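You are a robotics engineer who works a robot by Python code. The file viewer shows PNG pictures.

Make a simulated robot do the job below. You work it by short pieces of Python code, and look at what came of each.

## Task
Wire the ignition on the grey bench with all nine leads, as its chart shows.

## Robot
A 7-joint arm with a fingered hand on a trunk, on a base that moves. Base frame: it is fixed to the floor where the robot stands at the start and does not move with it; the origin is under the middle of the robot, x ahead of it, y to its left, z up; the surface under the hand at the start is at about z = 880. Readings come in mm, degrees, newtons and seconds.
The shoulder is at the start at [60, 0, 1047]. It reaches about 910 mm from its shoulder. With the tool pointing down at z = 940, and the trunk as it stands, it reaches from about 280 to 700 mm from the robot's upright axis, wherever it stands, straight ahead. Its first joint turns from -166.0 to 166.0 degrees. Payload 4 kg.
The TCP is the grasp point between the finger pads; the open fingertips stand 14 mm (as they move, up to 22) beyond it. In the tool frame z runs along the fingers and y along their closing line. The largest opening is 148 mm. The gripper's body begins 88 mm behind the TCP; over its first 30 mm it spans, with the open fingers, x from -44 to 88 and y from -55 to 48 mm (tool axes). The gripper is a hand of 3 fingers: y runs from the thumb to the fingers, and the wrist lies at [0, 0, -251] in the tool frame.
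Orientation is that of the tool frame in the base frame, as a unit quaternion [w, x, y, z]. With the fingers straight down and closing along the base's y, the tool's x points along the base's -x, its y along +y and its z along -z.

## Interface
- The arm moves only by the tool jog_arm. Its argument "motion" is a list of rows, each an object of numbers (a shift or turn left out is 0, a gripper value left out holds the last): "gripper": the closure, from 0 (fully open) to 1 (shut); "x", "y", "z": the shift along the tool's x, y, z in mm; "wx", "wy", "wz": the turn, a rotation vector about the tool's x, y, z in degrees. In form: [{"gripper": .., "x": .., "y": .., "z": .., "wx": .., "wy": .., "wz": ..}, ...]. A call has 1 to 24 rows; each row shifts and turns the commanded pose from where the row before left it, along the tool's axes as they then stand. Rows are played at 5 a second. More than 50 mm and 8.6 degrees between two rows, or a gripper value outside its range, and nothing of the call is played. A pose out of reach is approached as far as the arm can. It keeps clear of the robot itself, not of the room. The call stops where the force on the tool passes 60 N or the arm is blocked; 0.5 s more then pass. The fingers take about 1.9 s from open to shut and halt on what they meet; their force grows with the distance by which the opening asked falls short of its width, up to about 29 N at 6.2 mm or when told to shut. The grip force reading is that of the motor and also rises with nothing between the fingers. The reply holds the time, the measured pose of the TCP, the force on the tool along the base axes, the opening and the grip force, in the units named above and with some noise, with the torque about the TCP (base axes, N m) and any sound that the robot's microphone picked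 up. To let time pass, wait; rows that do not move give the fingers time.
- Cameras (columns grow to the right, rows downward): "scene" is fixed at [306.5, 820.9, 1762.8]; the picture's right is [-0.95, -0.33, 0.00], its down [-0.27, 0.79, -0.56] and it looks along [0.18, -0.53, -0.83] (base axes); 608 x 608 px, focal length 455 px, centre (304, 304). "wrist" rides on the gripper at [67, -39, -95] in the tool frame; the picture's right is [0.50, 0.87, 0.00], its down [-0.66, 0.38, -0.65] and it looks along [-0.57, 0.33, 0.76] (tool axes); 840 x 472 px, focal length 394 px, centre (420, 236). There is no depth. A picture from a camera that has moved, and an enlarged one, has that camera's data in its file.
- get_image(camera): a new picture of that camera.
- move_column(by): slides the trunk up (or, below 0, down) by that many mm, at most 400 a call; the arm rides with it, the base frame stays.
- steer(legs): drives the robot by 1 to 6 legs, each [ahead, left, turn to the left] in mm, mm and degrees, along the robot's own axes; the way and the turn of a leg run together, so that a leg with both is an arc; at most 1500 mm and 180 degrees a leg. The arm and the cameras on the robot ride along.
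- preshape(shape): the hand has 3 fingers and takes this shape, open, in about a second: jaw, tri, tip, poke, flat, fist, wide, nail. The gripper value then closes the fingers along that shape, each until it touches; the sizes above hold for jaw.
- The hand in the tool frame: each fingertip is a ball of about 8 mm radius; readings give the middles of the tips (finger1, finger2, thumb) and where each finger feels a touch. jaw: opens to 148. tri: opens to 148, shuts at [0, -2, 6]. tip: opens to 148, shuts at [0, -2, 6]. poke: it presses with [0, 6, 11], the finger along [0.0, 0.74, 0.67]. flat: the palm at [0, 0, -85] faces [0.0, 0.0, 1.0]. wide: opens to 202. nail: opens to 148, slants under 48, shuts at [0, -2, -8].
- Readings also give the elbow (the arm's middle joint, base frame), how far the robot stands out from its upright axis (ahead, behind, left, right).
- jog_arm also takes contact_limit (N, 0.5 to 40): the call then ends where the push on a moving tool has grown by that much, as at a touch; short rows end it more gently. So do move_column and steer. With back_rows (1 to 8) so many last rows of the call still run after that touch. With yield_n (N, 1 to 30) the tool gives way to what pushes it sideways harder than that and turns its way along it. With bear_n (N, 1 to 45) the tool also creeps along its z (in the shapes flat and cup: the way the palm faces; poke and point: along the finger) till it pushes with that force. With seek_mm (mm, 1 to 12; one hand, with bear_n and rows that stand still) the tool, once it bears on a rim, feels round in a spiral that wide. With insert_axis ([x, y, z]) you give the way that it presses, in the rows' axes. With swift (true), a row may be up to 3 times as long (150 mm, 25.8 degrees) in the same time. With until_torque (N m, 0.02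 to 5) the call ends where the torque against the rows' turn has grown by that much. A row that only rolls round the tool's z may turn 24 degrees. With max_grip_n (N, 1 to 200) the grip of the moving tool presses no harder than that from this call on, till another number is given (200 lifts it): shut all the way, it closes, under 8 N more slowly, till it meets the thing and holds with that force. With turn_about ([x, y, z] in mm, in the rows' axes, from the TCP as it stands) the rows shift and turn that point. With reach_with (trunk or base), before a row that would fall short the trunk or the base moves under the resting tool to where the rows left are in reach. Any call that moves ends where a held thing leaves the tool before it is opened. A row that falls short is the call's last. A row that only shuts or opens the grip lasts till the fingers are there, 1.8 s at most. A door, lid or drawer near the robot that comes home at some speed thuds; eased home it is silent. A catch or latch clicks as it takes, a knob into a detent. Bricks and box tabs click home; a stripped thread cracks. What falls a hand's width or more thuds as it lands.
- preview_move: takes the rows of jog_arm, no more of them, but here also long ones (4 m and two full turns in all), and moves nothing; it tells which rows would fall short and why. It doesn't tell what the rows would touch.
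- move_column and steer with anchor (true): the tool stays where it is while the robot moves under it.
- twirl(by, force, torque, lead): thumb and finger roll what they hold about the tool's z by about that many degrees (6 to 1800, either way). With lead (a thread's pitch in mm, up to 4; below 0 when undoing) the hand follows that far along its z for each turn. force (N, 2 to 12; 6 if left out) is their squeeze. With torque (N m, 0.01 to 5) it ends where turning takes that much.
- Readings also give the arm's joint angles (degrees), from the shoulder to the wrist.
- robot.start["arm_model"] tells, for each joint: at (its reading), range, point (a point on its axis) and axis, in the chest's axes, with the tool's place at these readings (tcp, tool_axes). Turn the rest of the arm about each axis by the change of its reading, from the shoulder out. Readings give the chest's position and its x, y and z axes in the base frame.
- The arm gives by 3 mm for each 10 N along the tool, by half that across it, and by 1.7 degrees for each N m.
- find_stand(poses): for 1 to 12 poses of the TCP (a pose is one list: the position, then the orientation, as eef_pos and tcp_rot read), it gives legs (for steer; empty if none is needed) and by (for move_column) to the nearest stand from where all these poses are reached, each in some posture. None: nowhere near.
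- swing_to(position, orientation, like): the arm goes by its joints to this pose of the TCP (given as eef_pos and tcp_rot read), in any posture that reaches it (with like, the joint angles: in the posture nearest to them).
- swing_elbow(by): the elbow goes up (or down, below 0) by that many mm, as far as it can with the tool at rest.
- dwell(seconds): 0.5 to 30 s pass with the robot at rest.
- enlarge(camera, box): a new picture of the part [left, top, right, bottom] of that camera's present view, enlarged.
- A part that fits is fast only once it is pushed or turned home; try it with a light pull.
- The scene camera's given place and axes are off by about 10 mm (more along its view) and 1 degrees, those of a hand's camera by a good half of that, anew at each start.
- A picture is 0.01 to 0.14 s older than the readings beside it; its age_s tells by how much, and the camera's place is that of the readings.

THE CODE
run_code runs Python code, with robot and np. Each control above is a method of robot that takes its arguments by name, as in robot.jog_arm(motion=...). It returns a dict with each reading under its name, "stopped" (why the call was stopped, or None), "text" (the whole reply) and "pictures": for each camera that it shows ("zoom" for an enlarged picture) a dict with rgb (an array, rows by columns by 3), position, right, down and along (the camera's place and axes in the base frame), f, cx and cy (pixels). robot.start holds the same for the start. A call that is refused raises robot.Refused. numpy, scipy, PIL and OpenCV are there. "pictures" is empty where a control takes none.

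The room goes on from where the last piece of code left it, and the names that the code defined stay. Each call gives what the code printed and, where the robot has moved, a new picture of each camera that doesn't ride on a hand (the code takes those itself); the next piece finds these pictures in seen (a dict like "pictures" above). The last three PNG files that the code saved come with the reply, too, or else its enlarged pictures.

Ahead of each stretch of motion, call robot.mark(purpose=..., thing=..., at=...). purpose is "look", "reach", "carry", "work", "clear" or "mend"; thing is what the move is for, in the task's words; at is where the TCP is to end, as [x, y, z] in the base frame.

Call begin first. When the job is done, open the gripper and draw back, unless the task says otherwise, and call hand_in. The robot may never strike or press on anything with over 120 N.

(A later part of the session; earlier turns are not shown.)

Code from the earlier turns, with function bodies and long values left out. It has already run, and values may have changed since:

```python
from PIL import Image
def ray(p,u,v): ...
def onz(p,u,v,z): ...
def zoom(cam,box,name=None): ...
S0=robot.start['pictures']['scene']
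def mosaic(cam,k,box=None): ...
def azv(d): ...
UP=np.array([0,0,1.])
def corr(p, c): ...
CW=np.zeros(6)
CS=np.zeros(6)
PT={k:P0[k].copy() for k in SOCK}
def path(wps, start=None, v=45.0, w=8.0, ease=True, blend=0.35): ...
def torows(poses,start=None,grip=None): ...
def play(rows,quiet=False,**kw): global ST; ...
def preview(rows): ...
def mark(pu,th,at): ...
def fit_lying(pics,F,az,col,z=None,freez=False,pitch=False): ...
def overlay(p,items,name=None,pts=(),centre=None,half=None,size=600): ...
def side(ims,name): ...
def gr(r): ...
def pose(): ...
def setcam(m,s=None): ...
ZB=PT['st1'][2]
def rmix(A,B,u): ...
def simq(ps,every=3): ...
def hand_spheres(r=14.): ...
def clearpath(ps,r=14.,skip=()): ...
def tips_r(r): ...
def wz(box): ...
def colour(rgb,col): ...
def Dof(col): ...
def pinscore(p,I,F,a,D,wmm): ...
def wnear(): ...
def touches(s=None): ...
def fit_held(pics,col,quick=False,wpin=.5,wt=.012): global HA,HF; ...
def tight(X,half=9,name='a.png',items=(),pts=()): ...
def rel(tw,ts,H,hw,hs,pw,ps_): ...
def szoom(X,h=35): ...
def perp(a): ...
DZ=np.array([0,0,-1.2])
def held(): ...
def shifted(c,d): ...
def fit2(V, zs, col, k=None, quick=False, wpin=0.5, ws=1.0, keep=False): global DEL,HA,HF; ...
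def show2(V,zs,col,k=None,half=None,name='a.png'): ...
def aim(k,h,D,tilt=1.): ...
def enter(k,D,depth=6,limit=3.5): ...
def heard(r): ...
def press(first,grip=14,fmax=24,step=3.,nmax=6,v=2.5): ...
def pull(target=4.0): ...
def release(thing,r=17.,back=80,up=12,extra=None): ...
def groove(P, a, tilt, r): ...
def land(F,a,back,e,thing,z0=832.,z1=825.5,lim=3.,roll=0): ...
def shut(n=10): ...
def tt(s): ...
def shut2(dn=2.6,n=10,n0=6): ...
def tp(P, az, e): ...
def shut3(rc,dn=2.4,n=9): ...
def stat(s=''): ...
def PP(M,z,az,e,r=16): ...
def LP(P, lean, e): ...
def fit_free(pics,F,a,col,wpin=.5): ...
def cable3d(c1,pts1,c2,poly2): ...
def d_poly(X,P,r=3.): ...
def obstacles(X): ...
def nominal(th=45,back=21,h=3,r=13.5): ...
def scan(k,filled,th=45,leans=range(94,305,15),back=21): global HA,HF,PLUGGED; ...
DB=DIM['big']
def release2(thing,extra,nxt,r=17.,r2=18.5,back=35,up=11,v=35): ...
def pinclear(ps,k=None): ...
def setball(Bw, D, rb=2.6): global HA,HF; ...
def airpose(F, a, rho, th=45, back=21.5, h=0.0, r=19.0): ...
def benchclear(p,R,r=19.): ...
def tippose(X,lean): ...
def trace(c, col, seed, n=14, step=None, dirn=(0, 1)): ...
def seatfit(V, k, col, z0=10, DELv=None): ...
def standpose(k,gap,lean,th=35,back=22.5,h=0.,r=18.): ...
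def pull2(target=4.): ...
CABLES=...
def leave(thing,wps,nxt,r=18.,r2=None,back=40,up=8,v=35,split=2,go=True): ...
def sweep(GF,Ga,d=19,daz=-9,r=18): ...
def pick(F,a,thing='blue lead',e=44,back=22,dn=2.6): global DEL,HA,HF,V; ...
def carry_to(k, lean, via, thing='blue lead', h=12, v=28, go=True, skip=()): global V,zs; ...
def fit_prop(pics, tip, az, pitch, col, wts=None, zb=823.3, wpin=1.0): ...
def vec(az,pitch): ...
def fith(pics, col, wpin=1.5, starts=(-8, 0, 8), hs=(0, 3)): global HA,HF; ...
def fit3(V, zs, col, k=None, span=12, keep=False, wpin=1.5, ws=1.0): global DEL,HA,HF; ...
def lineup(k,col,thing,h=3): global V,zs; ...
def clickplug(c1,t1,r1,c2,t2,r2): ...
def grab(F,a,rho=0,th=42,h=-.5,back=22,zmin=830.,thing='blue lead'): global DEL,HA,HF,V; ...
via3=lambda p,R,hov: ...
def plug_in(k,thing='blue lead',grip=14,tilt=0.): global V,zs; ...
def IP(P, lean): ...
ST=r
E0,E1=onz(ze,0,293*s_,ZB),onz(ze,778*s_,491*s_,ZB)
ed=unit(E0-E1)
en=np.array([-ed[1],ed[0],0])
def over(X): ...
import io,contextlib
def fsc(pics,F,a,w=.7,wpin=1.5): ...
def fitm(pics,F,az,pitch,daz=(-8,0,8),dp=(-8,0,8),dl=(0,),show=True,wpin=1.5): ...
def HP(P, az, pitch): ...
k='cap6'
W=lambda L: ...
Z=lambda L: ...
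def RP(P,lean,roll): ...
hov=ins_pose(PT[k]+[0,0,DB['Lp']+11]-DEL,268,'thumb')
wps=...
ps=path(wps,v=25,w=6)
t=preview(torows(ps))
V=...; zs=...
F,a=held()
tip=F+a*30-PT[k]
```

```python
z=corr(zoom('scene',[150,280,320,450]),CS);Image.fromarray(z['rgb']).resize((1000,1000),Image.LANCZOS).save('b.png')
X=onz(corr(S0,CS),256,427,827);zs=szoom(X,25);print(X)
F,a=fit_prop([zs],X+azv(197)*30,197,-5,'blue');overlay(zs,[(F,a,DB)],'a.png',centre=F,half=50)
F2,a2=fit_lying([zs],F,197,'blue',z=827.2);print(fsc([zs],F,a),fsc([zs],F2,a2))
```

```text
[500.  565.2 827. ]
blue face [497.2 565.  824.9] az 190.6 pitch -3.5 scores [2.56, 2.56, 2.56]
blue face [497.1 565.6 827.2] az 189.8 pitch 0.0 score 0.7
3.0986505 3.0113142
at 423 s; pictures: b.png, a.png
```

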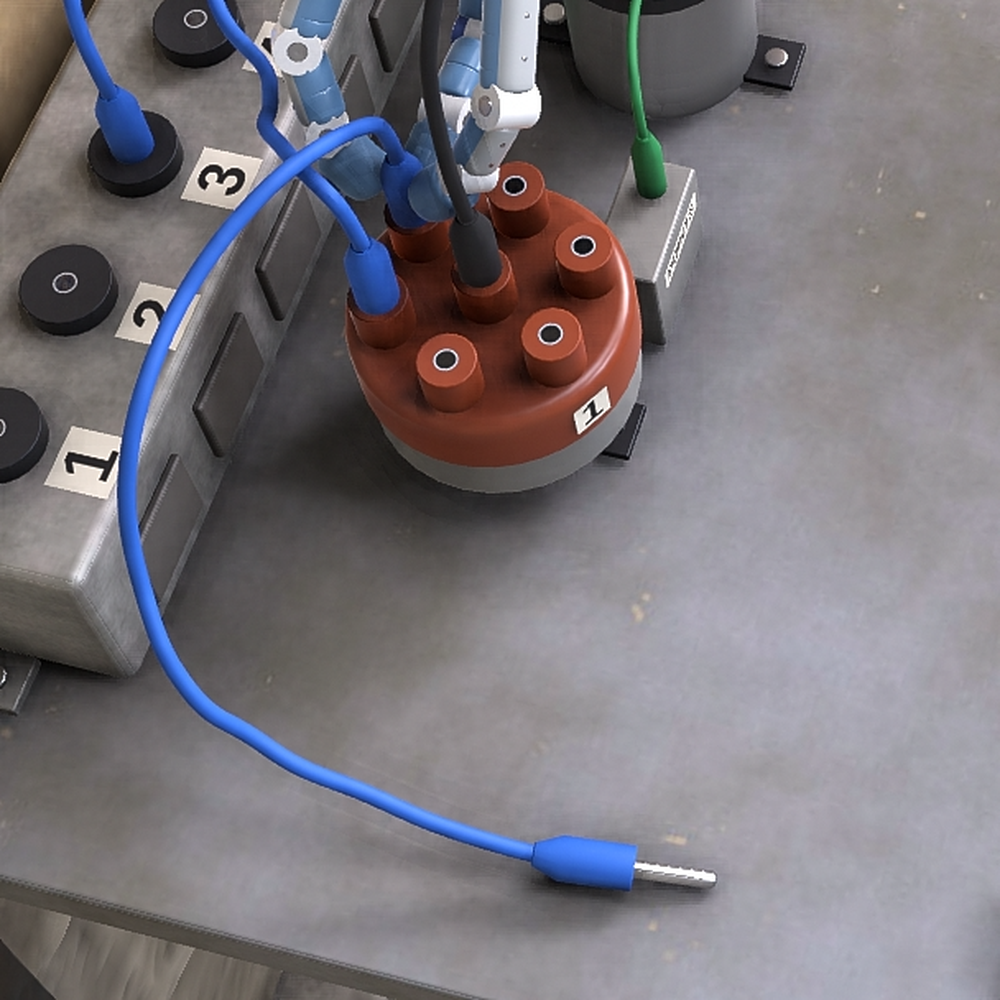

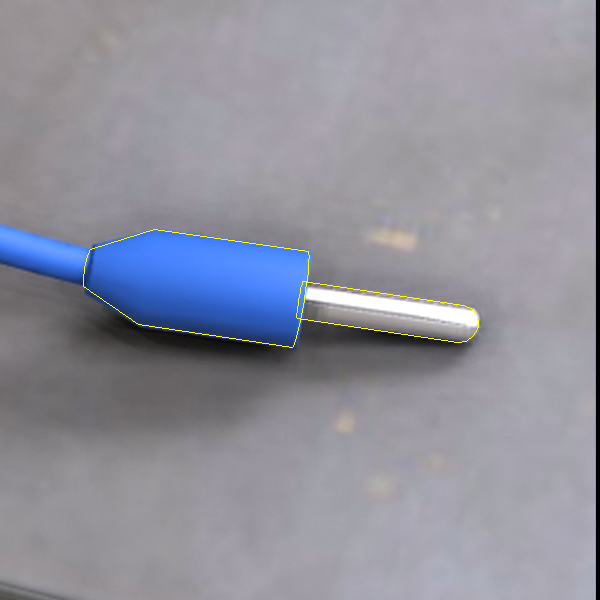

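```python
def VP(P,thumb_az):  # fingers straight down, the thumb towards thumb_az
    z_=-UP;y_=-azv(thumb_az);return np.array(P,float),np.stack([np.cross(y_,z_),y_,z_],1)
GF=np.array([497.2,565.3,827.2]);Ga=vec(190,-6);M=GF-Ga*14
look=VP(np.r_[(M+azv(100)*4.5)[:2],866],280)
CABLES['blue6']=np.array([[643,388,962],[646,395,995],[655,425,1010],[672,470,990],[672,520,930],[640,560,860],[590,575,838],[535,572,831.]])
p,R=pose()
wps=[(np.array([688,368,1003.]),R),RP([712,395,1036],273,7),RP([726,450,1052],277,17),RP([710,514,1062],277,21),(np.array([600,560,1030.]),rmix(RP([0,0,0],277,15)[1],look[1],.45)),(look[0]+[12,0,50],rmix(R,look[1],.93)),look]
leave('blue lead',wps,'blue lead',r=18.5,r2=22,go=False,v=30,split=9)
```

```text
clearance [-5, 12, 5, 9, 14, 7, -6, -3, 16, 40, 50, 62, 74, 85, 88, 85, 75, 49, 31, 23]
[(-6.0, 'cable black', 'cam'), (56.8, 'cable blue3', 'thumb-mid'), (61.5, 'cable blue6', 'f1-tip')]
[642.8 379.7 945.5] [  -8.   59.   -6.   65.   53.   64. -112.] 0.0 elbow [ 354.2  208.5 1287. ] wrist [ 642.4  216.4 1136.2] cam [574.6 289.7 993.4]
[ 698.5  379.8 1017.4] [ -6.  66.  -8.  38.  50.  77. -99.] 0.0 elbow [ 369.5  203.4 1249.1] wrist [ 692.   215.6 1207.2] cam [ 629.6  288.6 1061.8]
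[ 690.6  522.1 1056.3] [ -22.   59.   -9.   45.   47.   60. -101.] 0.0 elbow [ 336.   280.2 1288.4] wrist [ 646.8  368.5 1250. ] cam [ 620.2  426.8 1088. ]
[558.8 566.4 969.7] [-44.  57. -22.  58.  31.  62. -80.] 0.0 elbow [ 271.9  372.1 1303.3] wrist [ 551.1  513.7 1214.9] cam [ 496.4  498.2 1050.3]
[510.1 572.1 866. ] [-52.  66. -25.  59.  26.  60. -72.] 0.0 elbow [ 256.6  418.  1250.3] wrist [ 510.1  572.1 1117. ] cam [450.9 522.1 961. ]
at 423 s; pictures: none, as the robot has not moved
```

```python
wps[0]=(np.array([692,366,998.]),R)
leave('blue lead',wps,'blue lead',r=18.5,r2=22,v=30,split=9)
V=wnear();zs=szoom(GF,28)
F,a=fitm([V,shifted(zs,-DZ)],GF,190,-6,daz=(0,),dp=(-5,0,5))
z=zoom('scene',[110,180,400,470]);Image.fromarray(z['rgb']).resize((1000,1000),Image.LANCZOS).save('c.png')
```

```text
clearance [-4, 11, 5, 8, 13, 8, -5, -4, 14, 39, 49, 61, 74, 85, 88, 85, 75, 49, 31, 23]
[(-4.8, 'cable black', 'cam'), (54.8, 'cable blue3', 'thumb-mid'), (60.7, 'cable blue6', 'f1-tip')]
[642.8 379.7 945.5] [  -8.   59.   -6.   65.   53.   64. -112.] 0.0 elbow [ 354.2  208.5 1287. ] wrist [ 642.4  216.4 1136.2] cam [574.6 289.7 993.4]
[ 699.9  377.5 1013.1] [ -6.  67.  -8.  37.  50.  78. -99.] 0.0 elbow [ 371.3  202.  1243.7] wrist [ 694.   213.4 1202.9] cam [ 631.1  286.4 1057.8]
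[ 692.6  521.2 1056.9] [ -21.   59.   -9.   44.   47.   60. -102.] 0.0 elbow [ 337.2  279.  1287. ] wrist [ 648.3  366.4 1249.5] cam [ 622.2  425.6 1087.8]
[559.3 566.3 970.4] [-44.  56. -22.  58.  31.  62. -80.] 0.0 elbow [ 272.   371.7 1303.6] wrist [ 551.5  513.  1215.6] cam [ 496.9  498.  1050.9]
[510.1 572.1 866. ] [-52.  66. -25.  59.  26.  60. -72.] 0.0 elbow [ 256.5  418.  1250.3] wrist [ 510.1  572.1 1117. ] cam [450.9 522.1 961. ]
left 426.8 [[15.9, 8.5, 5.4], [-16.4, 9.5, 5.9], [0.1, -18.2, 6.8]] [None, None, None] w 22.4 gf 0.0 F [-0.6, -1.0, -0.1] Tz [1055.1 1064.7 1043.3]  
at 429.5 [[19.0, 10.8, 6.2], [-18.5, 10.8, 6.3], [0.2, -22.4, 5.6]] [None, None, None] w 29.0 gf 0.0 F [-0.5, 0.2, -0.2] Tz [858.4 858.3 859.2]  
face [495.1 565.7 825.5] az -169.2 pitch -17.0 tip [466.9 560.3 816.7] [1.9, 1.79, 1.71]
at 429 s; pictures: scene, a.png, c.png
```

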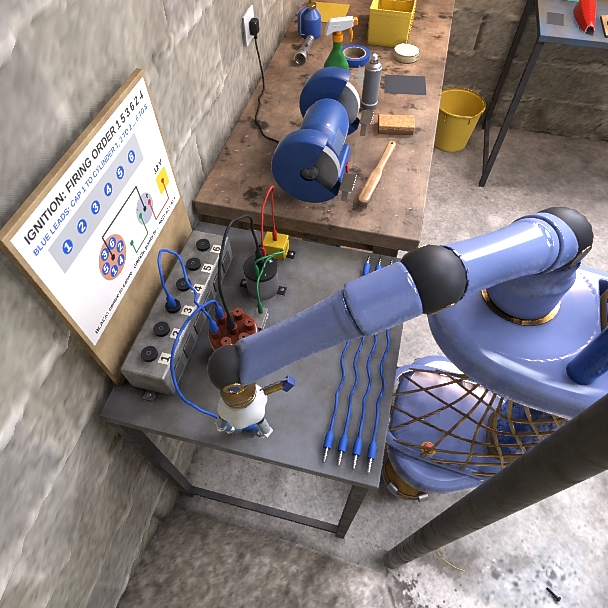

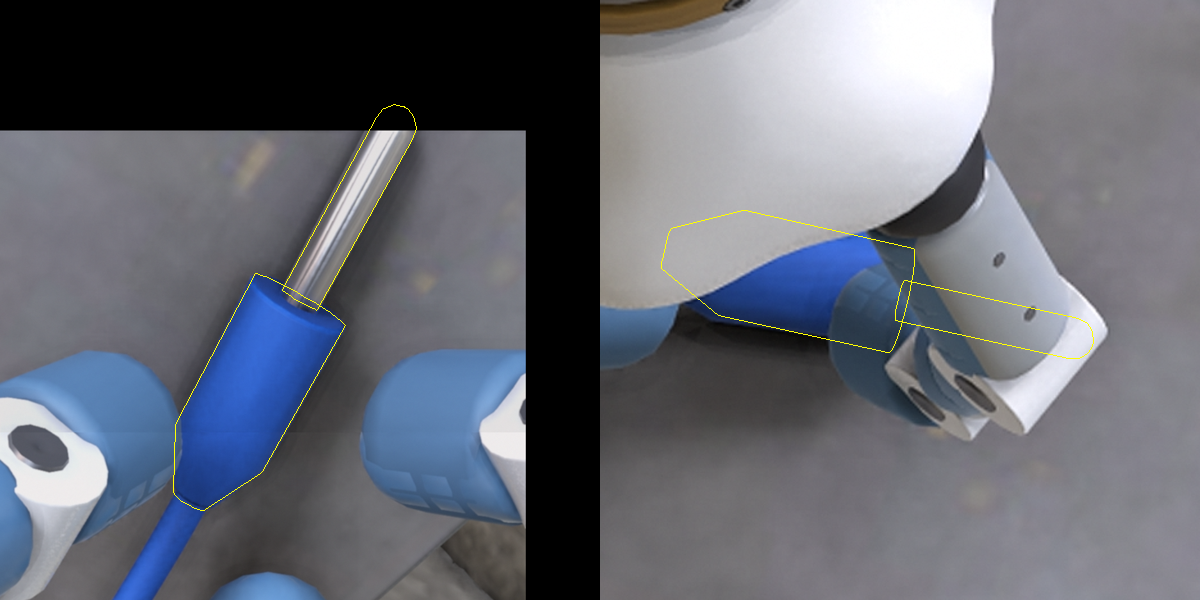

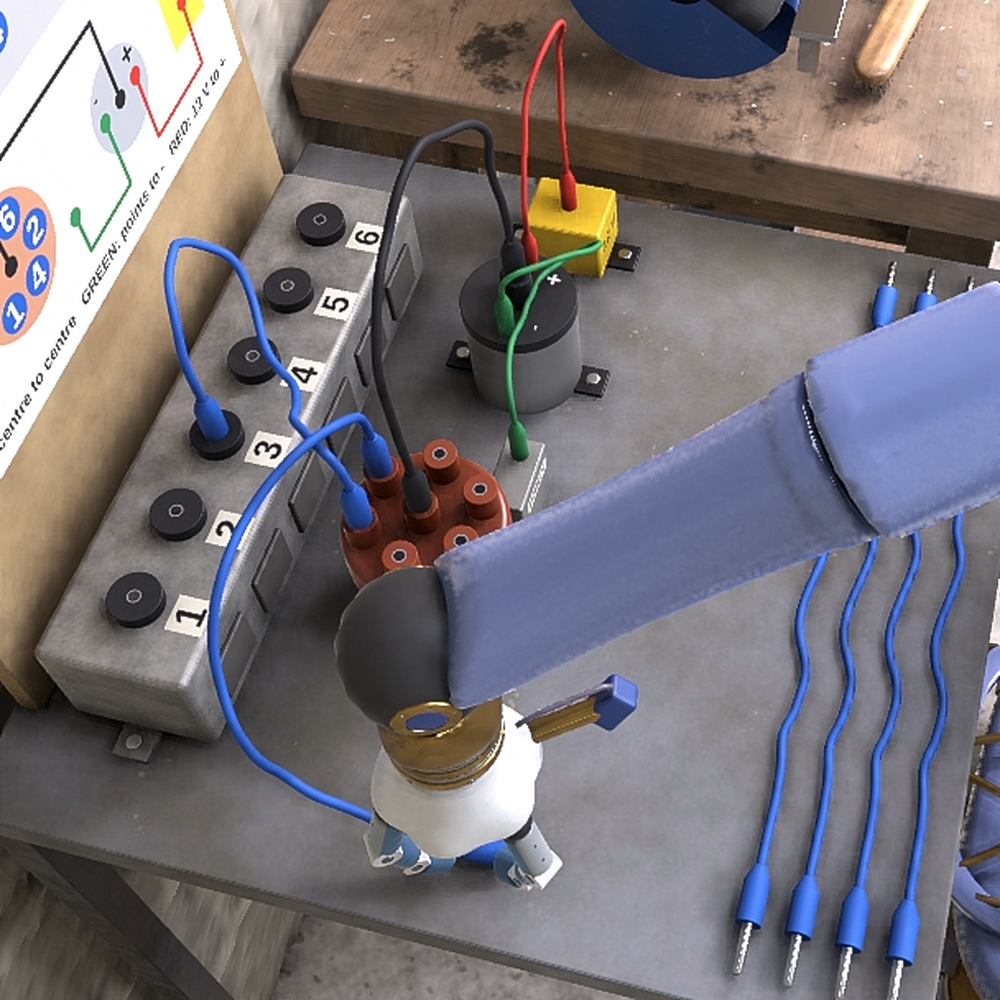

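```python
F,a=fit_prop([V],F+a*28,191,-9,'blue')
az=np.degrees(np.arctan2(a[1],a[0]))%360;M=F-a*14
g=VP(np.r_[(M+azv(az-90)*4.3)[:2],835.3],az+90)
mark('reach','blue lead',g[0]);r=play(torows(path([g],v=8,w=4)),quiet=True);stat('in')
play([dict(gripper=gr(14.5)),dict(),dict()],quiet=True,max_grip_n=9);stat('shut')
V=wnear();Image.fromarray(V['rgb']).save('a.png')
```

```text
blue face [494.9 565.1 827.8] az 192.7 pitch -9.6 scores [2.5, 2.5, 2.47]
in 431.1 [[19.0, 10.8, 6.2], [-18.5, 10.8, 6.3], [0.2, -22.4, 5.6]] [None, None, None] w 29.0 gf 0.0 F [-0.2, 1.1, -0.3] Tz [828.2 828.  828.7]  
shut 432.7 [[11.2, 7.9, 3.9], [-11.5, 7.6, 5.7], [-0.5, -17.8, 5.5]] [[11.7, 1.1, 4.6], [-10.5, 2.5, 5.4], [-0.1, -13.4, 6.2]] w 20.7 gf 6.6 F [-0.1, 0.1, -0.4] Tz [830.9 829.1 829.2]
at 433 s; pictures: scene, a.png
```

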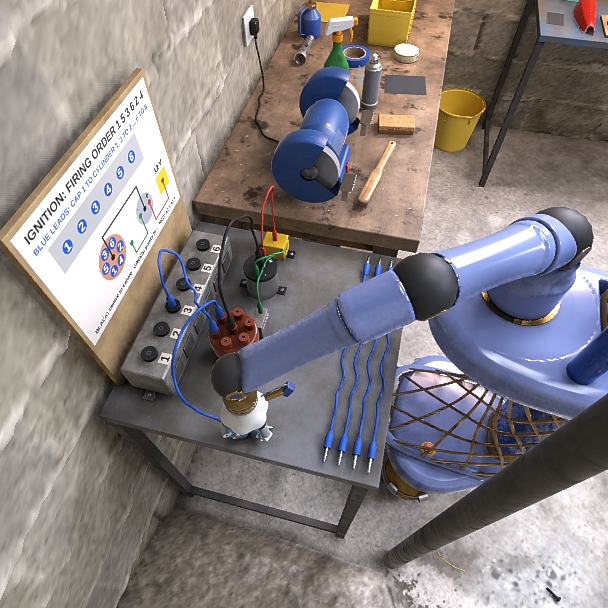

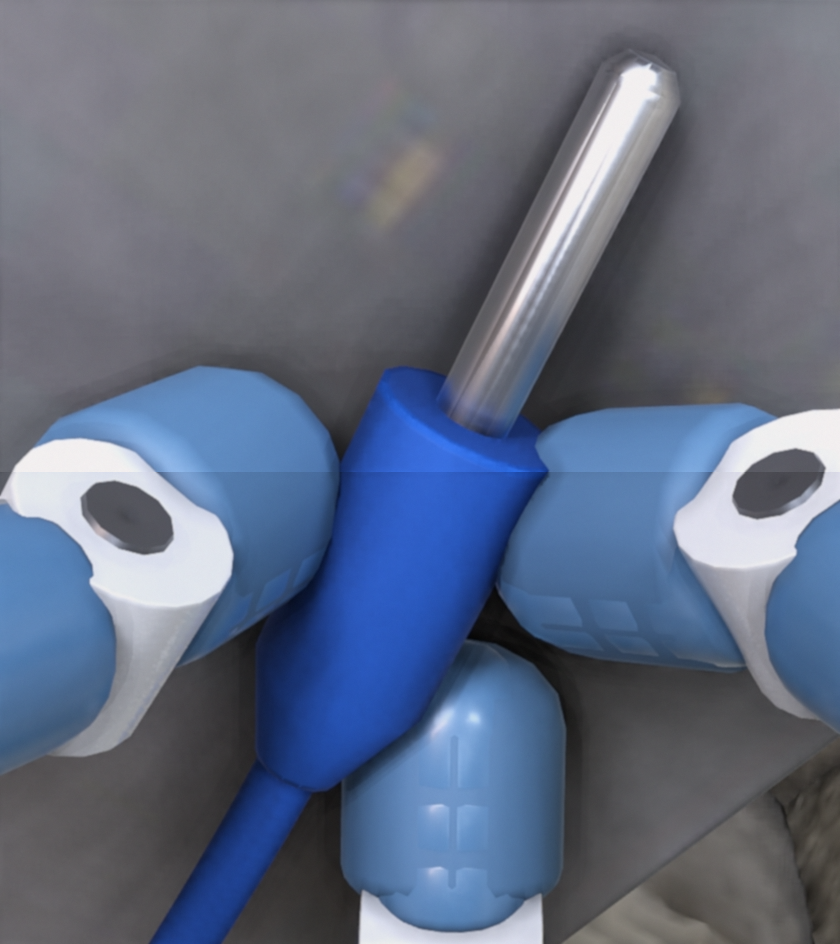

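```python
p,R=pose();hf=R.T@(F-p)
Rf=VP([0,0,0],116+90)[1];Ff=np.array([440,681,814.]);fin=(Ff-Rf@hf,Rf);print(fin[0],over(Ff))
ps=path([(p+[-3,8,16],rmix(R,Rf,.1)),(np.array([470,630,852.]),rmix(R,Rf,.62)),(fin[0]+[1,-3,14],rmix(R,Rf,.95)),fin],v=18,w=7);simq(ps,3)
for p_,R_ in ps[-6:]: T=p_+np.array(ST['fingertips'])@R_.T;print([round(over(t)) for t in T],T[:,2].round())
t=preview(torows(ps))
if 'every row' in t:
    mark('carry','blue lead',fin[0]);play(torows(ps),quiet=True);stat('edge')
    z=zoom('scene',[130,300,340,510]);Image.fromarray(z['rgb']).resize((1000,1000),Image.LANCZOS).save('c.png');V=wnear();Image.fromarray(V['rgb']).save('a.png')
```

```text
[450.6 669.3 820.9] 64.56756710397596
[507.4 576.2 841.9] [-52.  69. -23.  57.  26.  58. -70.] 0.0 elbow [ 260.2  420.6 1235.8] wrist [ 507.7  576.  1092.9] cam [447.4 527.1 936.9]
[491.2 600.7 851.3] [-56.  70. -27.  56.  29.  61. -48.] 0.0 elbow [ 244.4  434.1 1233.1] wrist [ 491.4  600.5 1102.3] cam [417.9 575.7 946.3]
[473.  626.2 851.3] [-60.  71. -31.  53.  33.  63. -26.] 0.0 elbow [ 229.9  447.3 1223.5] wrist [ 473.1  626.1 1102.3] cam [395.6 628.3 946.3]
[457.4 654.8 840.4] [-62.  76. -34.  47.  36.  65.  -2.] 0.0 elbow [ 222.   457.9 1199.3] wrist [ 457.5  654.7 1091.4] cam [385.6 683.8 935.4]
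[450.6 669.3 820.9] [-62.  80. -35.  41.  38.  66.  12.] 0.0 elbow [ 222.6  461.  1174.3] wrist [ 450.6  669.3 1071.9] cam [386.2 712.5 915.9]
[30, 15, 4] [845. 843. 844.]
[41, 23, 15] [841. 839. 839.]
[51, 32, 27] [836. 835. 835.]
[61, 40, 39] [832. 830. 830.]
[64, 43, 44] [822. 820. 821.]
[65, 44, 45] [817. 815. 815.]
preview: every row is in reach
fingertips at the last pose, as now bent (base frame): [[453.0, 682.0, 819.0], [463.0, 661.0, 818.0], [435.0, 661.0, 817.0]]
edge 435.8 [[12.8, 7.6, 4.4], [-12.5, 8.5, 4.6], [0.2, -16.0, 4.6]] [[12.9, 3.4, 3.3], [-10.9, 2.8, 4.5], [-0.4, -12.6, 5.5]] w 21.2 gf 6.5 F [0.0, 0.0, -0.1] Tz [818.8 818.7 818.6]
at 436 s; pictures: scene, c.png, a.png
```

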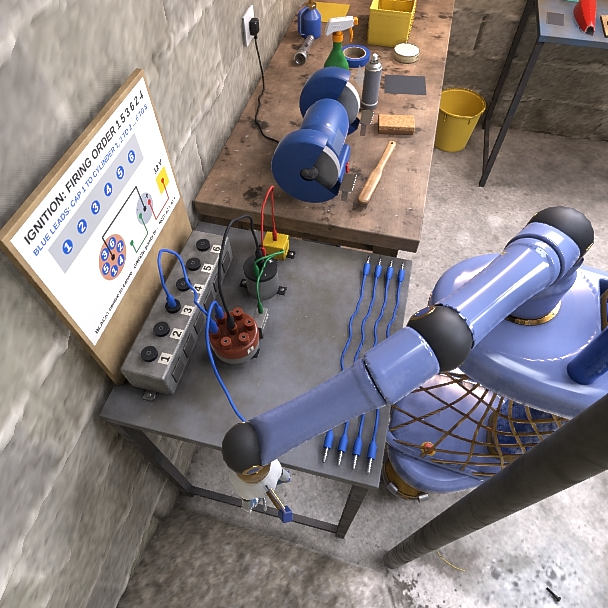

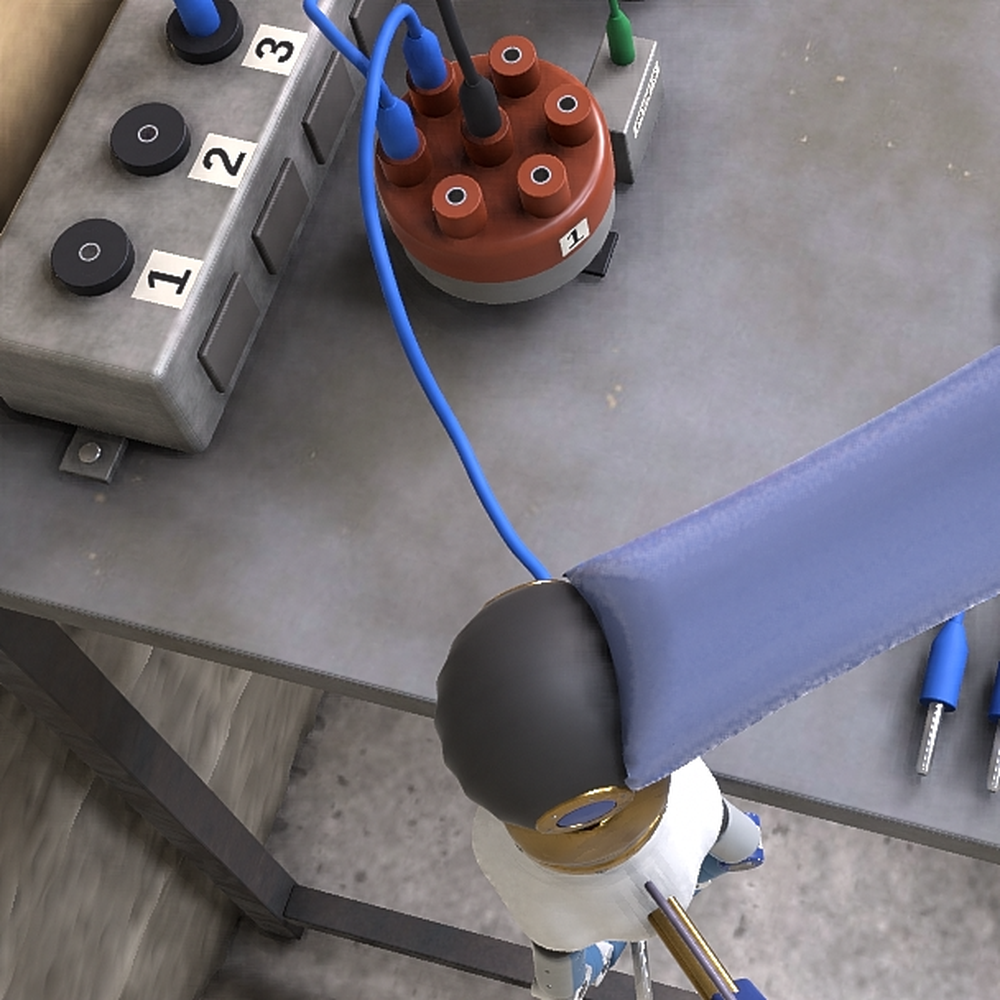

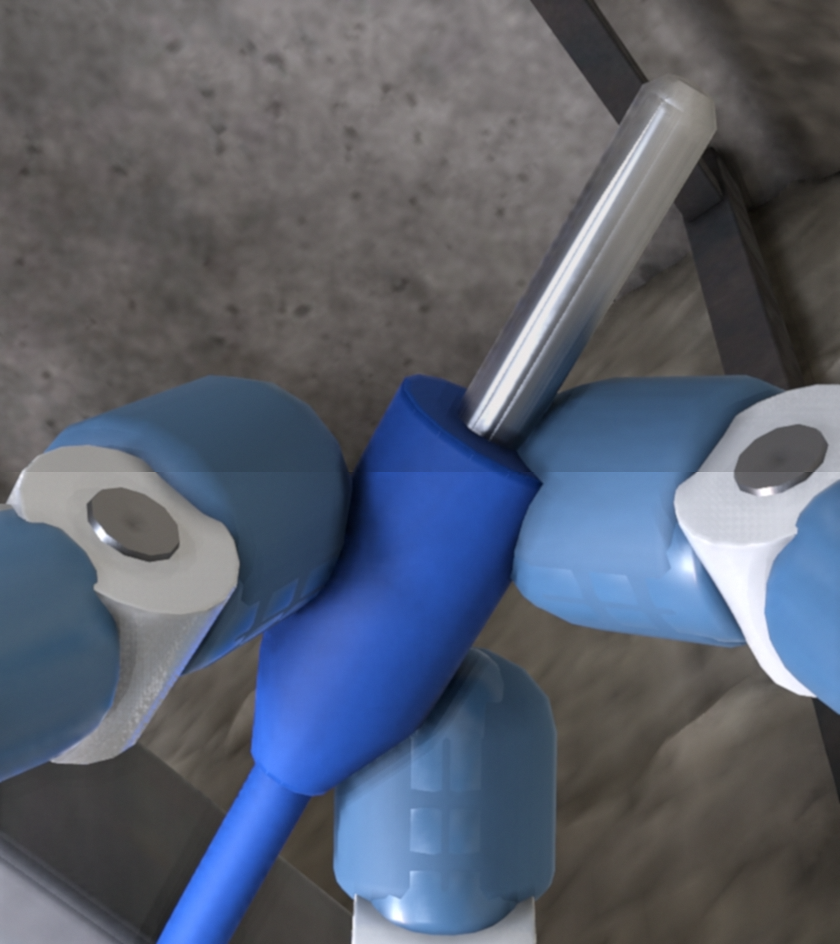

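```python
Fe=np.array([442,677,796.]);ae=vec(118,-27)
g=airpose(Fe,ae,0,th=40,h=24,back=22,r=19.5);p,R=pose()
ps=[(p,R),(p+[0,0,2],R),(p+[0,0,7],R)]+path([(p+[1,-1,20],rmix(R,g[1],.25)),g],start=(p+[0,0,7],R),v=12,w=8)
for p_,R_ in ps[-3:]: T=p_+np.array(tips_r(19.5))@R_.T;print([round(over(t)) for t in T],T[:,2].round())
simq(ps,4);mark('reach','blue lead',g[0]);play(torows(ps,grip=gr(19.5)),quiet=True);stat('look')
V=wnear();zs=szoom(Fe,32)
F,a=fitm([V,shifted(zs,-DZ)],Fe,118,-27);print(over(F))
```

```text
[61, 43, 75] [829. 828. 839.]
[60, 45, 76] [828. 828. 839.]
[59, 46, 77] [827. 827. 839.]
[451.7 668.6 823.2] [-63.  80. -35.  42.  38.  66.  12.] 0.0 elbow [ 223.1  461.1 1178.3] wrist [ 451.1  668.6 1074.2] cam [386.9 711.6 918.1]
[452.2 668.1 837. ] [-61.  79. -35.  40.  40.  70.  22.] 0.0 elbow [ 232.   455.2 1181.1] wrist [ 465.   662.3 1087.6] cam [402.3 720.7 935.9]
[449.7 669.9 841.2] [-58.  79. -34.  41.  48.  71.  46.] 0.0 elbow [ 246.4  445.  1184.7] wrist [ 489.7  637.6 1086.9] cam [446.3 731.9 947. ]
[445.2 673.4 838.2] [-58.  75. -32.  52.  58.  65.  65.] 0.0 elbow [ 244.7  442.7 1205.4] wrist [ 494.5  605.1 1074.7] cam [487.1 719.8 943.7]
[443.  675.2 836.7] [-58.  73. -31.  59.  63.  61.  74.] 0.0 elbow [ 240.4  442.7 1218.5] wrist [ 489.   588.6 1067.8] cam [502.7 705.5 939.4]
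look 439.5 [[15.0, 6.3, 4.5], [-12.5, 8.5, 4.6], [-0.2, -18.1, 4.5]] [[11.6, 2.0, 7.6], [-9.8, 3.1, 1.4], [0.8, -12.2, 4.4]] w 23.2 gf 0.1 F [0.6, -1.2, 0.9] Tz [828.4 827.4 837.9]  
face [443.2 670.5 796.2] az 118.6 pitch -9.9 tip [429.1 696.5 791. ] [0.86, 0.86, 0.79, 0.78, 0.77]
53.873391384706444
at 441 s; pictures: scene, a.png
```

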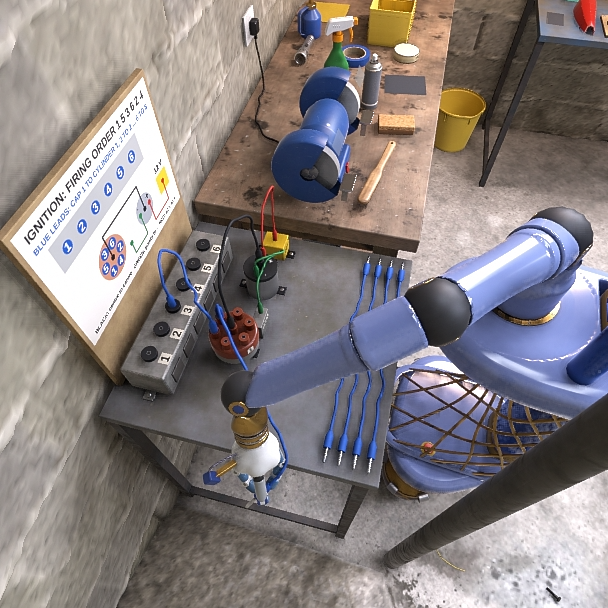

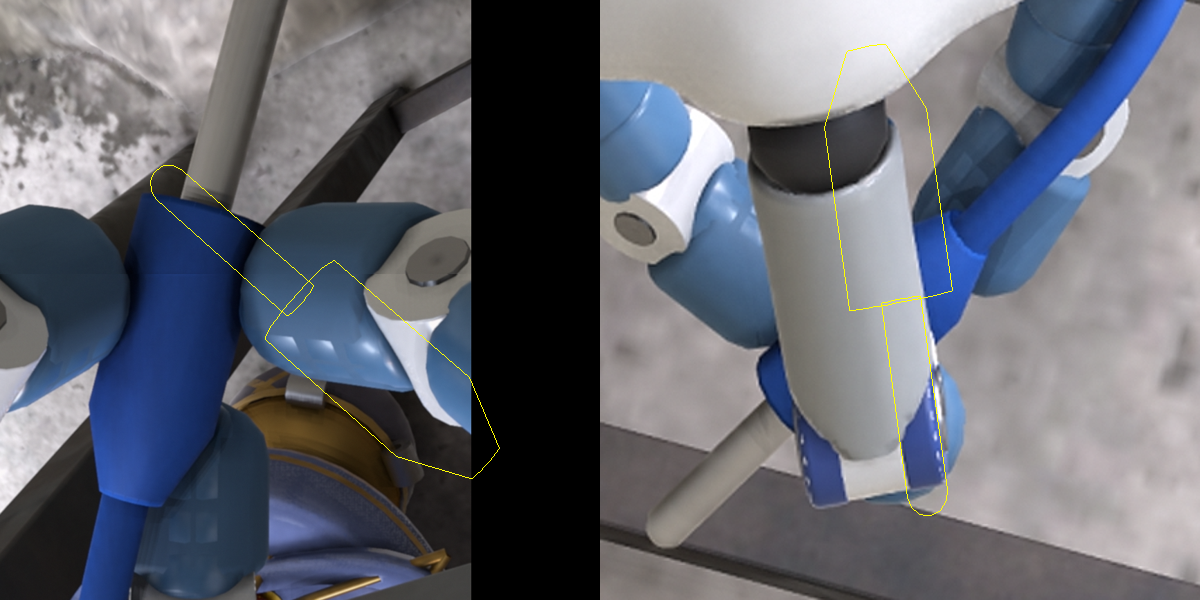

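```python
p,R=pose();b=VP([449,669,826],196)
ps=path([(np.array([448,671,836.]),rmix(R,b[1],.6)),b],v=10,w=8)
mark('mend','blue lead',b[0]);play(torows(ps),quiet=True);stat('back')
play([dict(gripper=gr(27))]+[dict()]*3,quiet=True);stat('open')
V=wnear();zs=szoom(Fe,36);side([Image.fromarray(V['rgb']).resize((540,607)),Image.fromarray(zs['rgb'])],'a.png')
```

```text
back 444.1 [[14.1, 7.6, 3.7], [-14.2, 8.9, 4.7], [-0.2, -18.1, 4.5]] [[9.6, 1.6, 7.4], [-9.9, 2.9, 2.8], [1.7, -10.5, 4.8]] w 23.6 gf 0.1 F [0.5, 0.0, 0.1] Tz [823.4 822.4 822.6]  
open 445.4 [[23.5, 12.6, 5.6], [-24.0, 13.7, 5.4], [-0.4, -28.1, 6.3]] [None, None, None] w 37.7 gf 0.1 F [0.2, 0.3, 0.2] Tz [821.3 821.4 820.5]
at 447 s; pictures: scene, a.png
```

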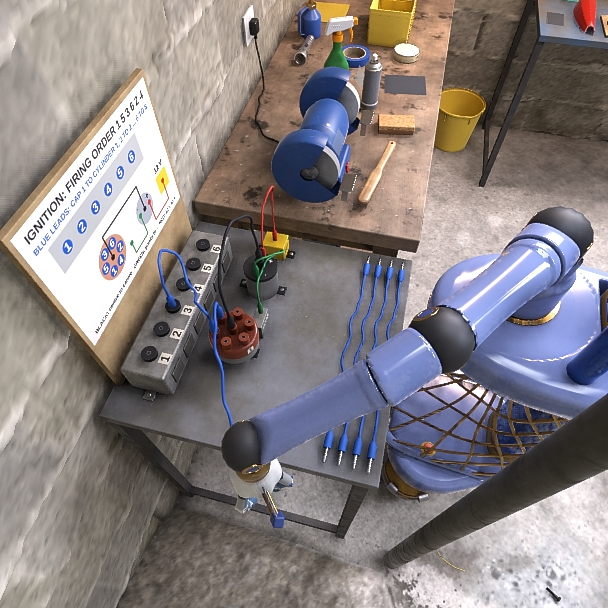

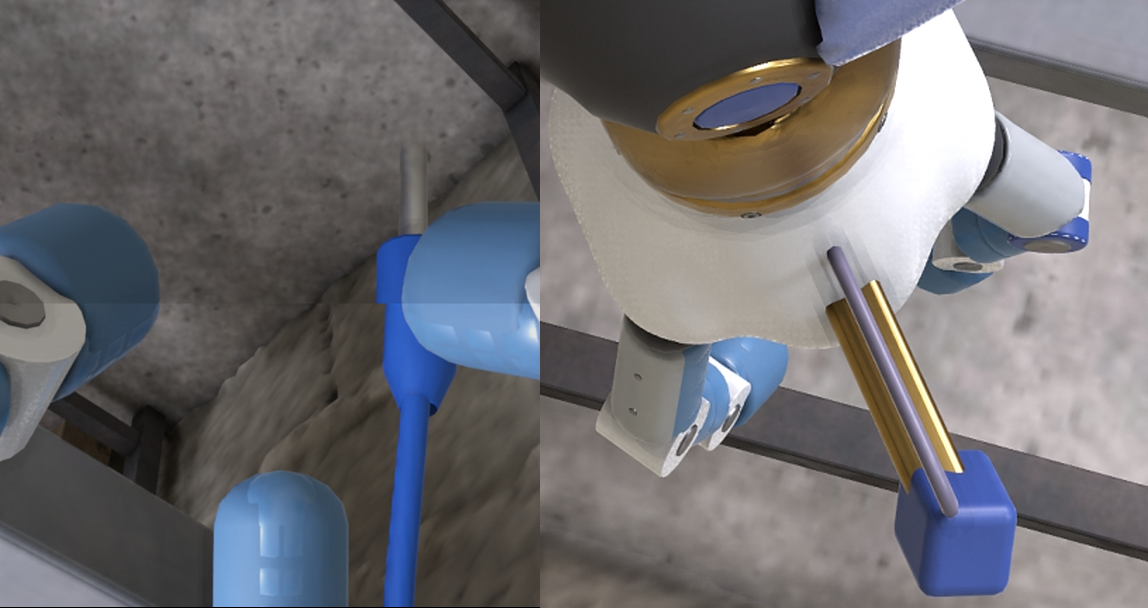

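```python
V=corr(setcam(mosaic('wrist',3,[350,70,630,385])),CW);print(V['rgb'].shape)
res=[]
for dist in(135,150,165):
    o,d=ray(corr(setcam(robot.get_image(camera='wrist')['pictures']['wrist']),CW),315+405/540*210,70+238/607*236);F0=o+d*dist
    for az in(100,118):
        for pt in(-25,-45):
            with contextlib.redirect_stdout(io.StringIO()): F_,a_=fit_free([V],F0,vec(az,pt),'blue',wpin=1.)
            res.append((fsc([V],F_,a_),F_,a_))
res.sort(key=lambda t:-t[0])
for s,F_,a_ in res[:6]: print(round(float(s),2),F_,round(np.degrees(np.arctan2(a_[1],a_[0]))),round(np.degrees(np.arcsin(a_[2]))))
s,F,a=res[0];overlay(V,[(F,a,DB)],'a.png')
w=robot.get_image(camera='wrist')['pictures']['wrist'];Image.fromarray(w['rgb']).resize((1260,708),Image.LANCZOS).save('b.png')
```

```text
(1416, 840, 3)
1.16 [470.5 686.2 778.7] 135 2
1.05 [453.5 695.7 813.4] 135 -19
1.02 [460.6 691.9 799.1] 130 -30
1.01 [465.7 688.3 790.7] 129 -40
0.88 [451.5 692.5 813.2] 117 -34
0.74 [451.2 691.1 814.1] 93 -25
at 447 s; pictures: a.png, b.png
```

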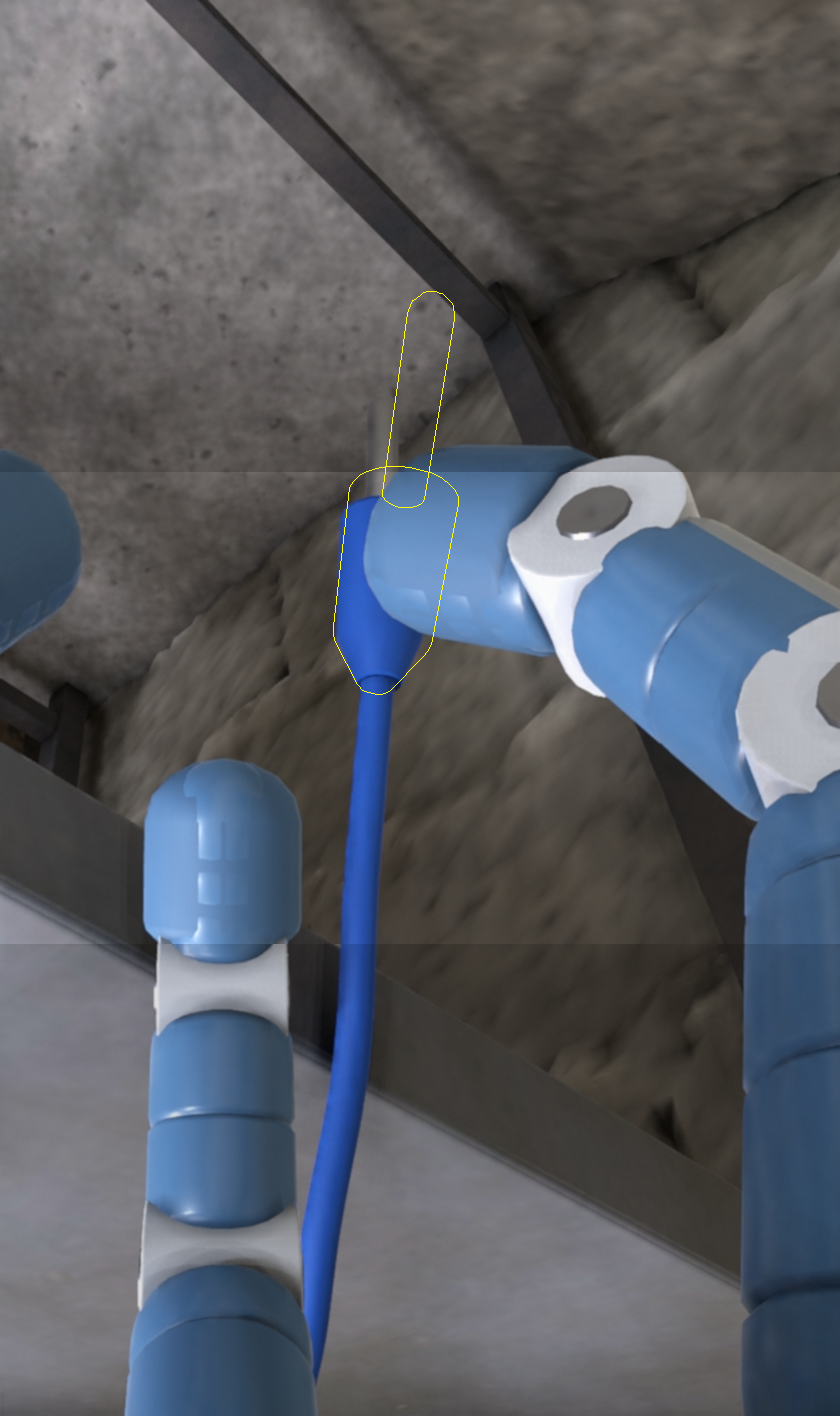

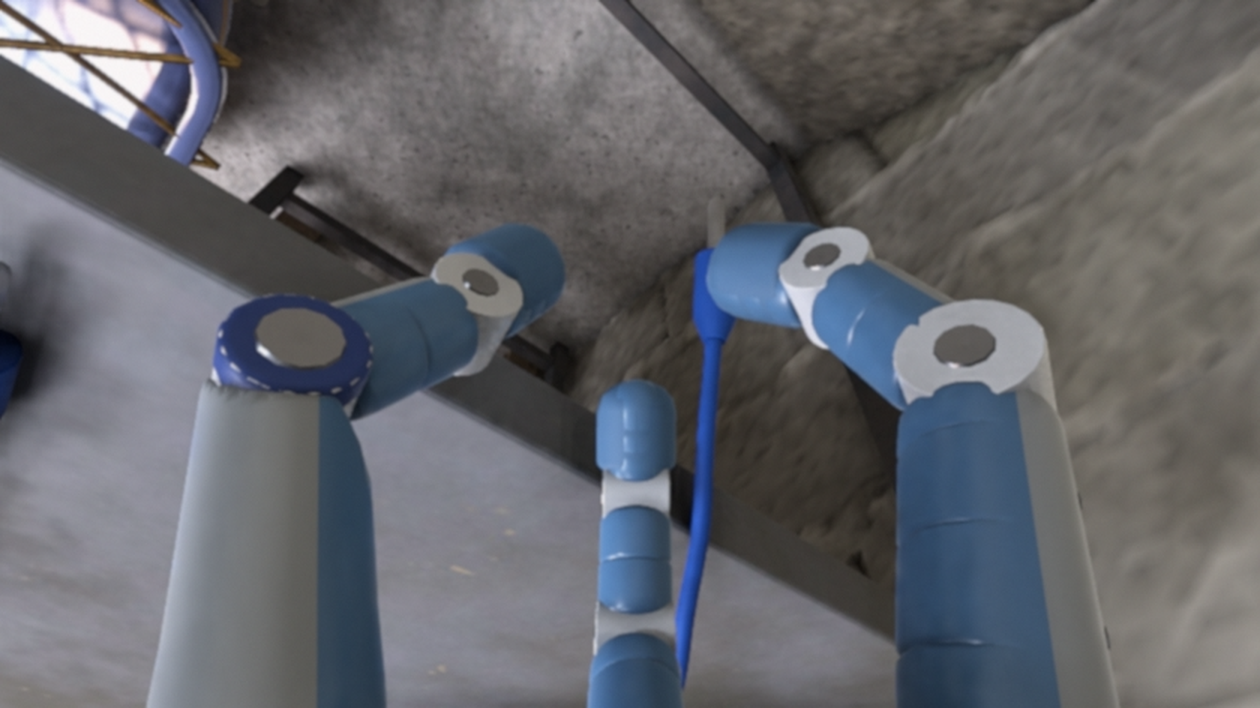

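```python
wb=corr(setcam(w),CW);res=[]
for dist in(190,205,220):
    o,d=ray(wb,716/1.5,255/1.5);F0=o+d*dist
    for az in(105,125):
        for pt in(-35,-55):
            with contextlib.redirect_stdout(io.StringIO()): F_,a_=fit_free([V],F0,vec(az,pt),'blue',wpin=1.)
            res.append((fsc([V],F_,a_),F_,a_))
res.sort(key=lambda t:-t[0])
for s,F_,a_ in res[:6]: print(round(float(s),2),F_,round(np.degrees(np.arctan2(a_[1],a_[0]))),round(np.degrees(np.arcsin(a_[2]))),round(over(F_)))
s,F,a=res[0];overlay(V,[(F,a,DB)],'a.png',centre=F,half=60)
print('cable over edge',onz(wb,697/1.5,555/1.5,823),over(onz(wb,697/1.5,555/1.5,823)))
```

```text
1.59 [499.  666.3 727.4] 132 -51 46
1.56 [498.3 666.4 730.9] 127 -64 46
1.45 [497.4 667.4 733.5] 122 -67 47
1.44 [497.  667.6 734.4] 121 -68 47
1.4 [491.6 671.6 739.4] 136 -23 51
1.39 [492.9 671.  736. ] 134 -35 51
cable over edge [531.6 620.1 823. ] -2.9175242650616937
at 447 s; pictures: a.png
```

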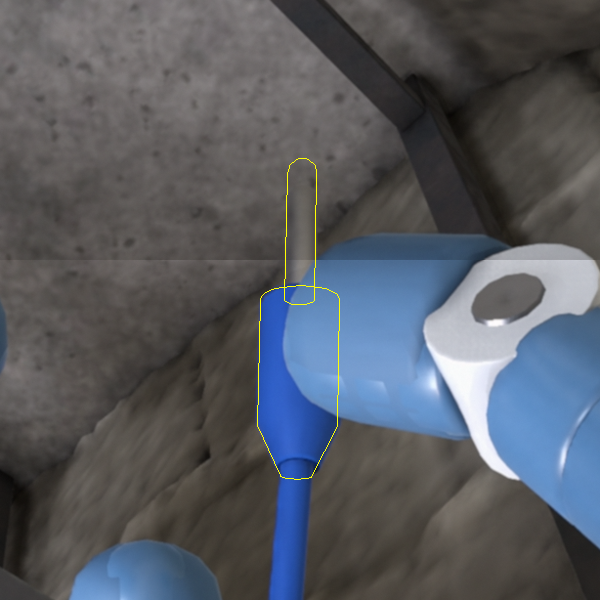

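```python
def edgeclear(p_,R_,r):
    C,rad,N=hand_spheres(r);X=p_+C@R_.T;o=np.maximum((X-E1)@en,0);u=np.maximum(X[:,2]-ZB,0);d=np.hypot(o,u)-rad-np.where(np.char.endswith(N,'tip'),2,0);i=d.argmin();return round(float(d[i]),1),str(N[i])
X0=onz(wb,686/1.5,620/1.5,829);print(X0,over(X0))
p,R=pose();c0=np.array([536,610,0.])
g0=PP(c0,856,114,68,23);g1=PP(c0,831,114,68,23);c1=np.array([432,606,0.]);g2=PP(c1,831,116,68,23)
ps=path([(p+[8,-6,26],rmix(R,g0[1],.2)),g0,g1],v=16,w=8);simq(ps,4);print([edgeclear(*x,23)[0] for x in ps]);t=preview(torows(ps))
if 'every row' in t:
    mark('mend','blue lead',g2[0]);play(torows(ps,grip=lambda u:gr(27-4*u)),quiet=True);stat('astride')
    w=robot.get_image(camera='wrist')['pictures']['wrist'];Image.fromarray(w['rgb']).resize((1260,708),Image.LANCZOS).save('b.png')
```

```text
[554.6 595.3 829. ] -29.32678292940085
[451.5 668.6 832.8] [-63.  79. -37.  42.  41.  68.  24.] 0.0 elbow [ 222.1  461.1 1180.8] wrist [ 455.7  665.7 1083.8] cam [400.7 724.6 929.3]
[477.6 651.6 856.3] [-56.  78. -37.  40.  49.  73.  46.] 0.0 elbow [ 254.9  437.7 1187. ] wrist [ 509.2  622.8 1103.7] cam [473.2 715.7 960.7]
[512.  630.4 862.3] [-50.  77. -36.  42.  56.  72.  66.] 0.0 elbow [ 280.8  414.5 1192.6] wrist [ 553.8  566.1 1101.3] cam [552.4 678.  967.8]
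[532.6 617.7 845.5] [-47.  78. -35.  45.  62.  68.  77.] 0.0 elbow [ 292.7  403.3 1187.9] wrist [ 570.8  531.8 1078.2] cam [593.6 645.5 948.2]
[532.6 617.7 840.9] [-47.  78. -35.  45.  62.  68.  77.] 0.0 elbow [ 293.4  403.2 1184.7] wrist [ 570.8  531.8 1073.6] cam [593.6 645.5 943.6]
[17.2, 22.5, 25.1, 23.1, 21.1, 20.6, 21.4, 22.7, 24.1, 25.6, 27.1, 18.5, 7.6, 3.0]
preview: every row is in reach
fingertips at the last pose, as now bent (base frame): [[557.0, 617.0, 831.0], [514.0, 597.0, 831.0], [520.0, 642.0, 846.0]]
astride 450.1 [[20.1, 11.6, 6.1], [-19.5, 11.6, 5.8], [0.3, -23.7, 5.4]] [None, None, None] w 30.4 gf 0.0 F [0.1, 0.1, -0.3] Tz [830.6 831.1 844.4]
at 451 s; pictures: scene, b.png
```

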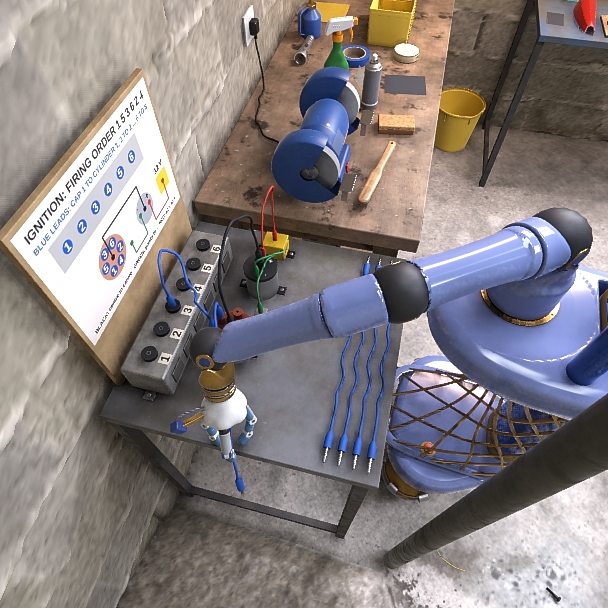

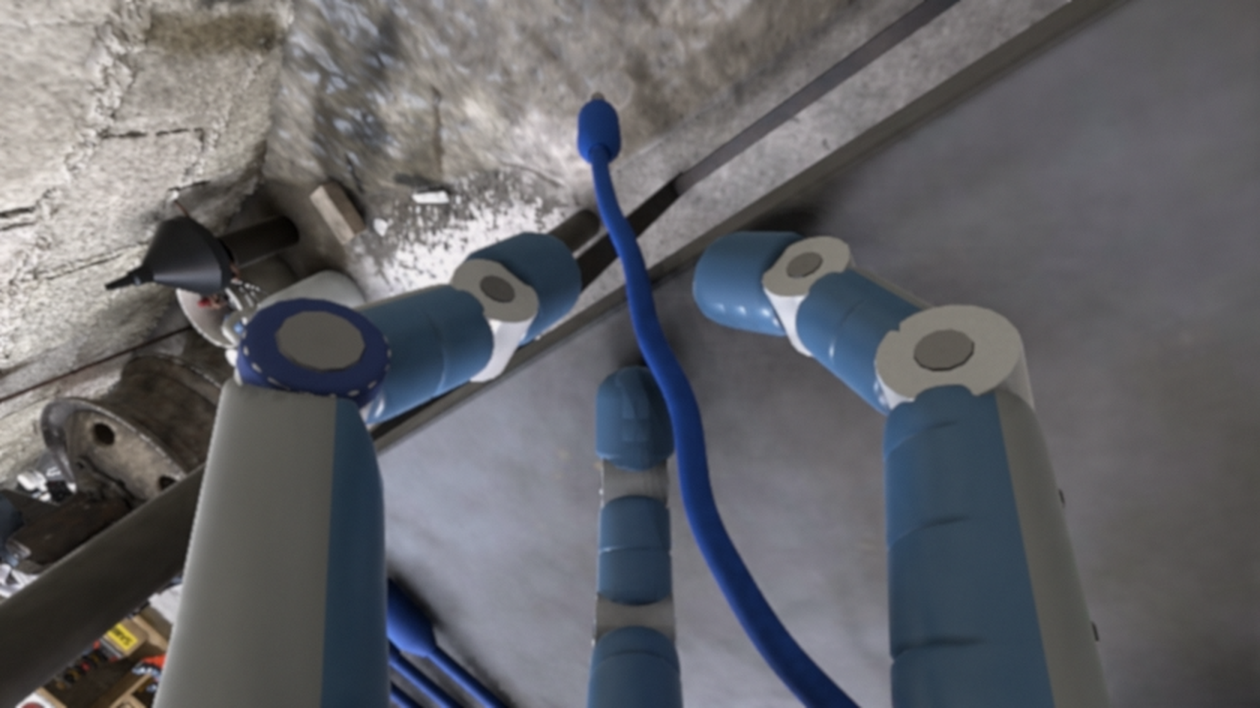

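```python
p,R=pose();g2=(p-ed*108+en*3,R)
play(torows(path([g2],v=13,w=5)),quiet=True);stat('slid')
w=robot.get_image(camera='wrist')['pictures']['wrist'];Image.fromarray(w['rgb']).resize((1260,708),Image.LANCZOS).save('b.png')
Fe=np.array([400,660,790.]);zs=szoom(Fe,40);Image.fromarray(zs['rgb']).save('a.png')
```

```text
slid 452.9 [[20.1, 11.6, 6.1], [-19.5, 11.6, 5.8], [0.3, -23.7, 5.4]] [None, None, None] w 30.4 gf 0.0 F [-0.3, 0.5, 0.8] Tz [831.8 832.2 845.6]
at 453 s; pictures: scene, b.png, a.png
```

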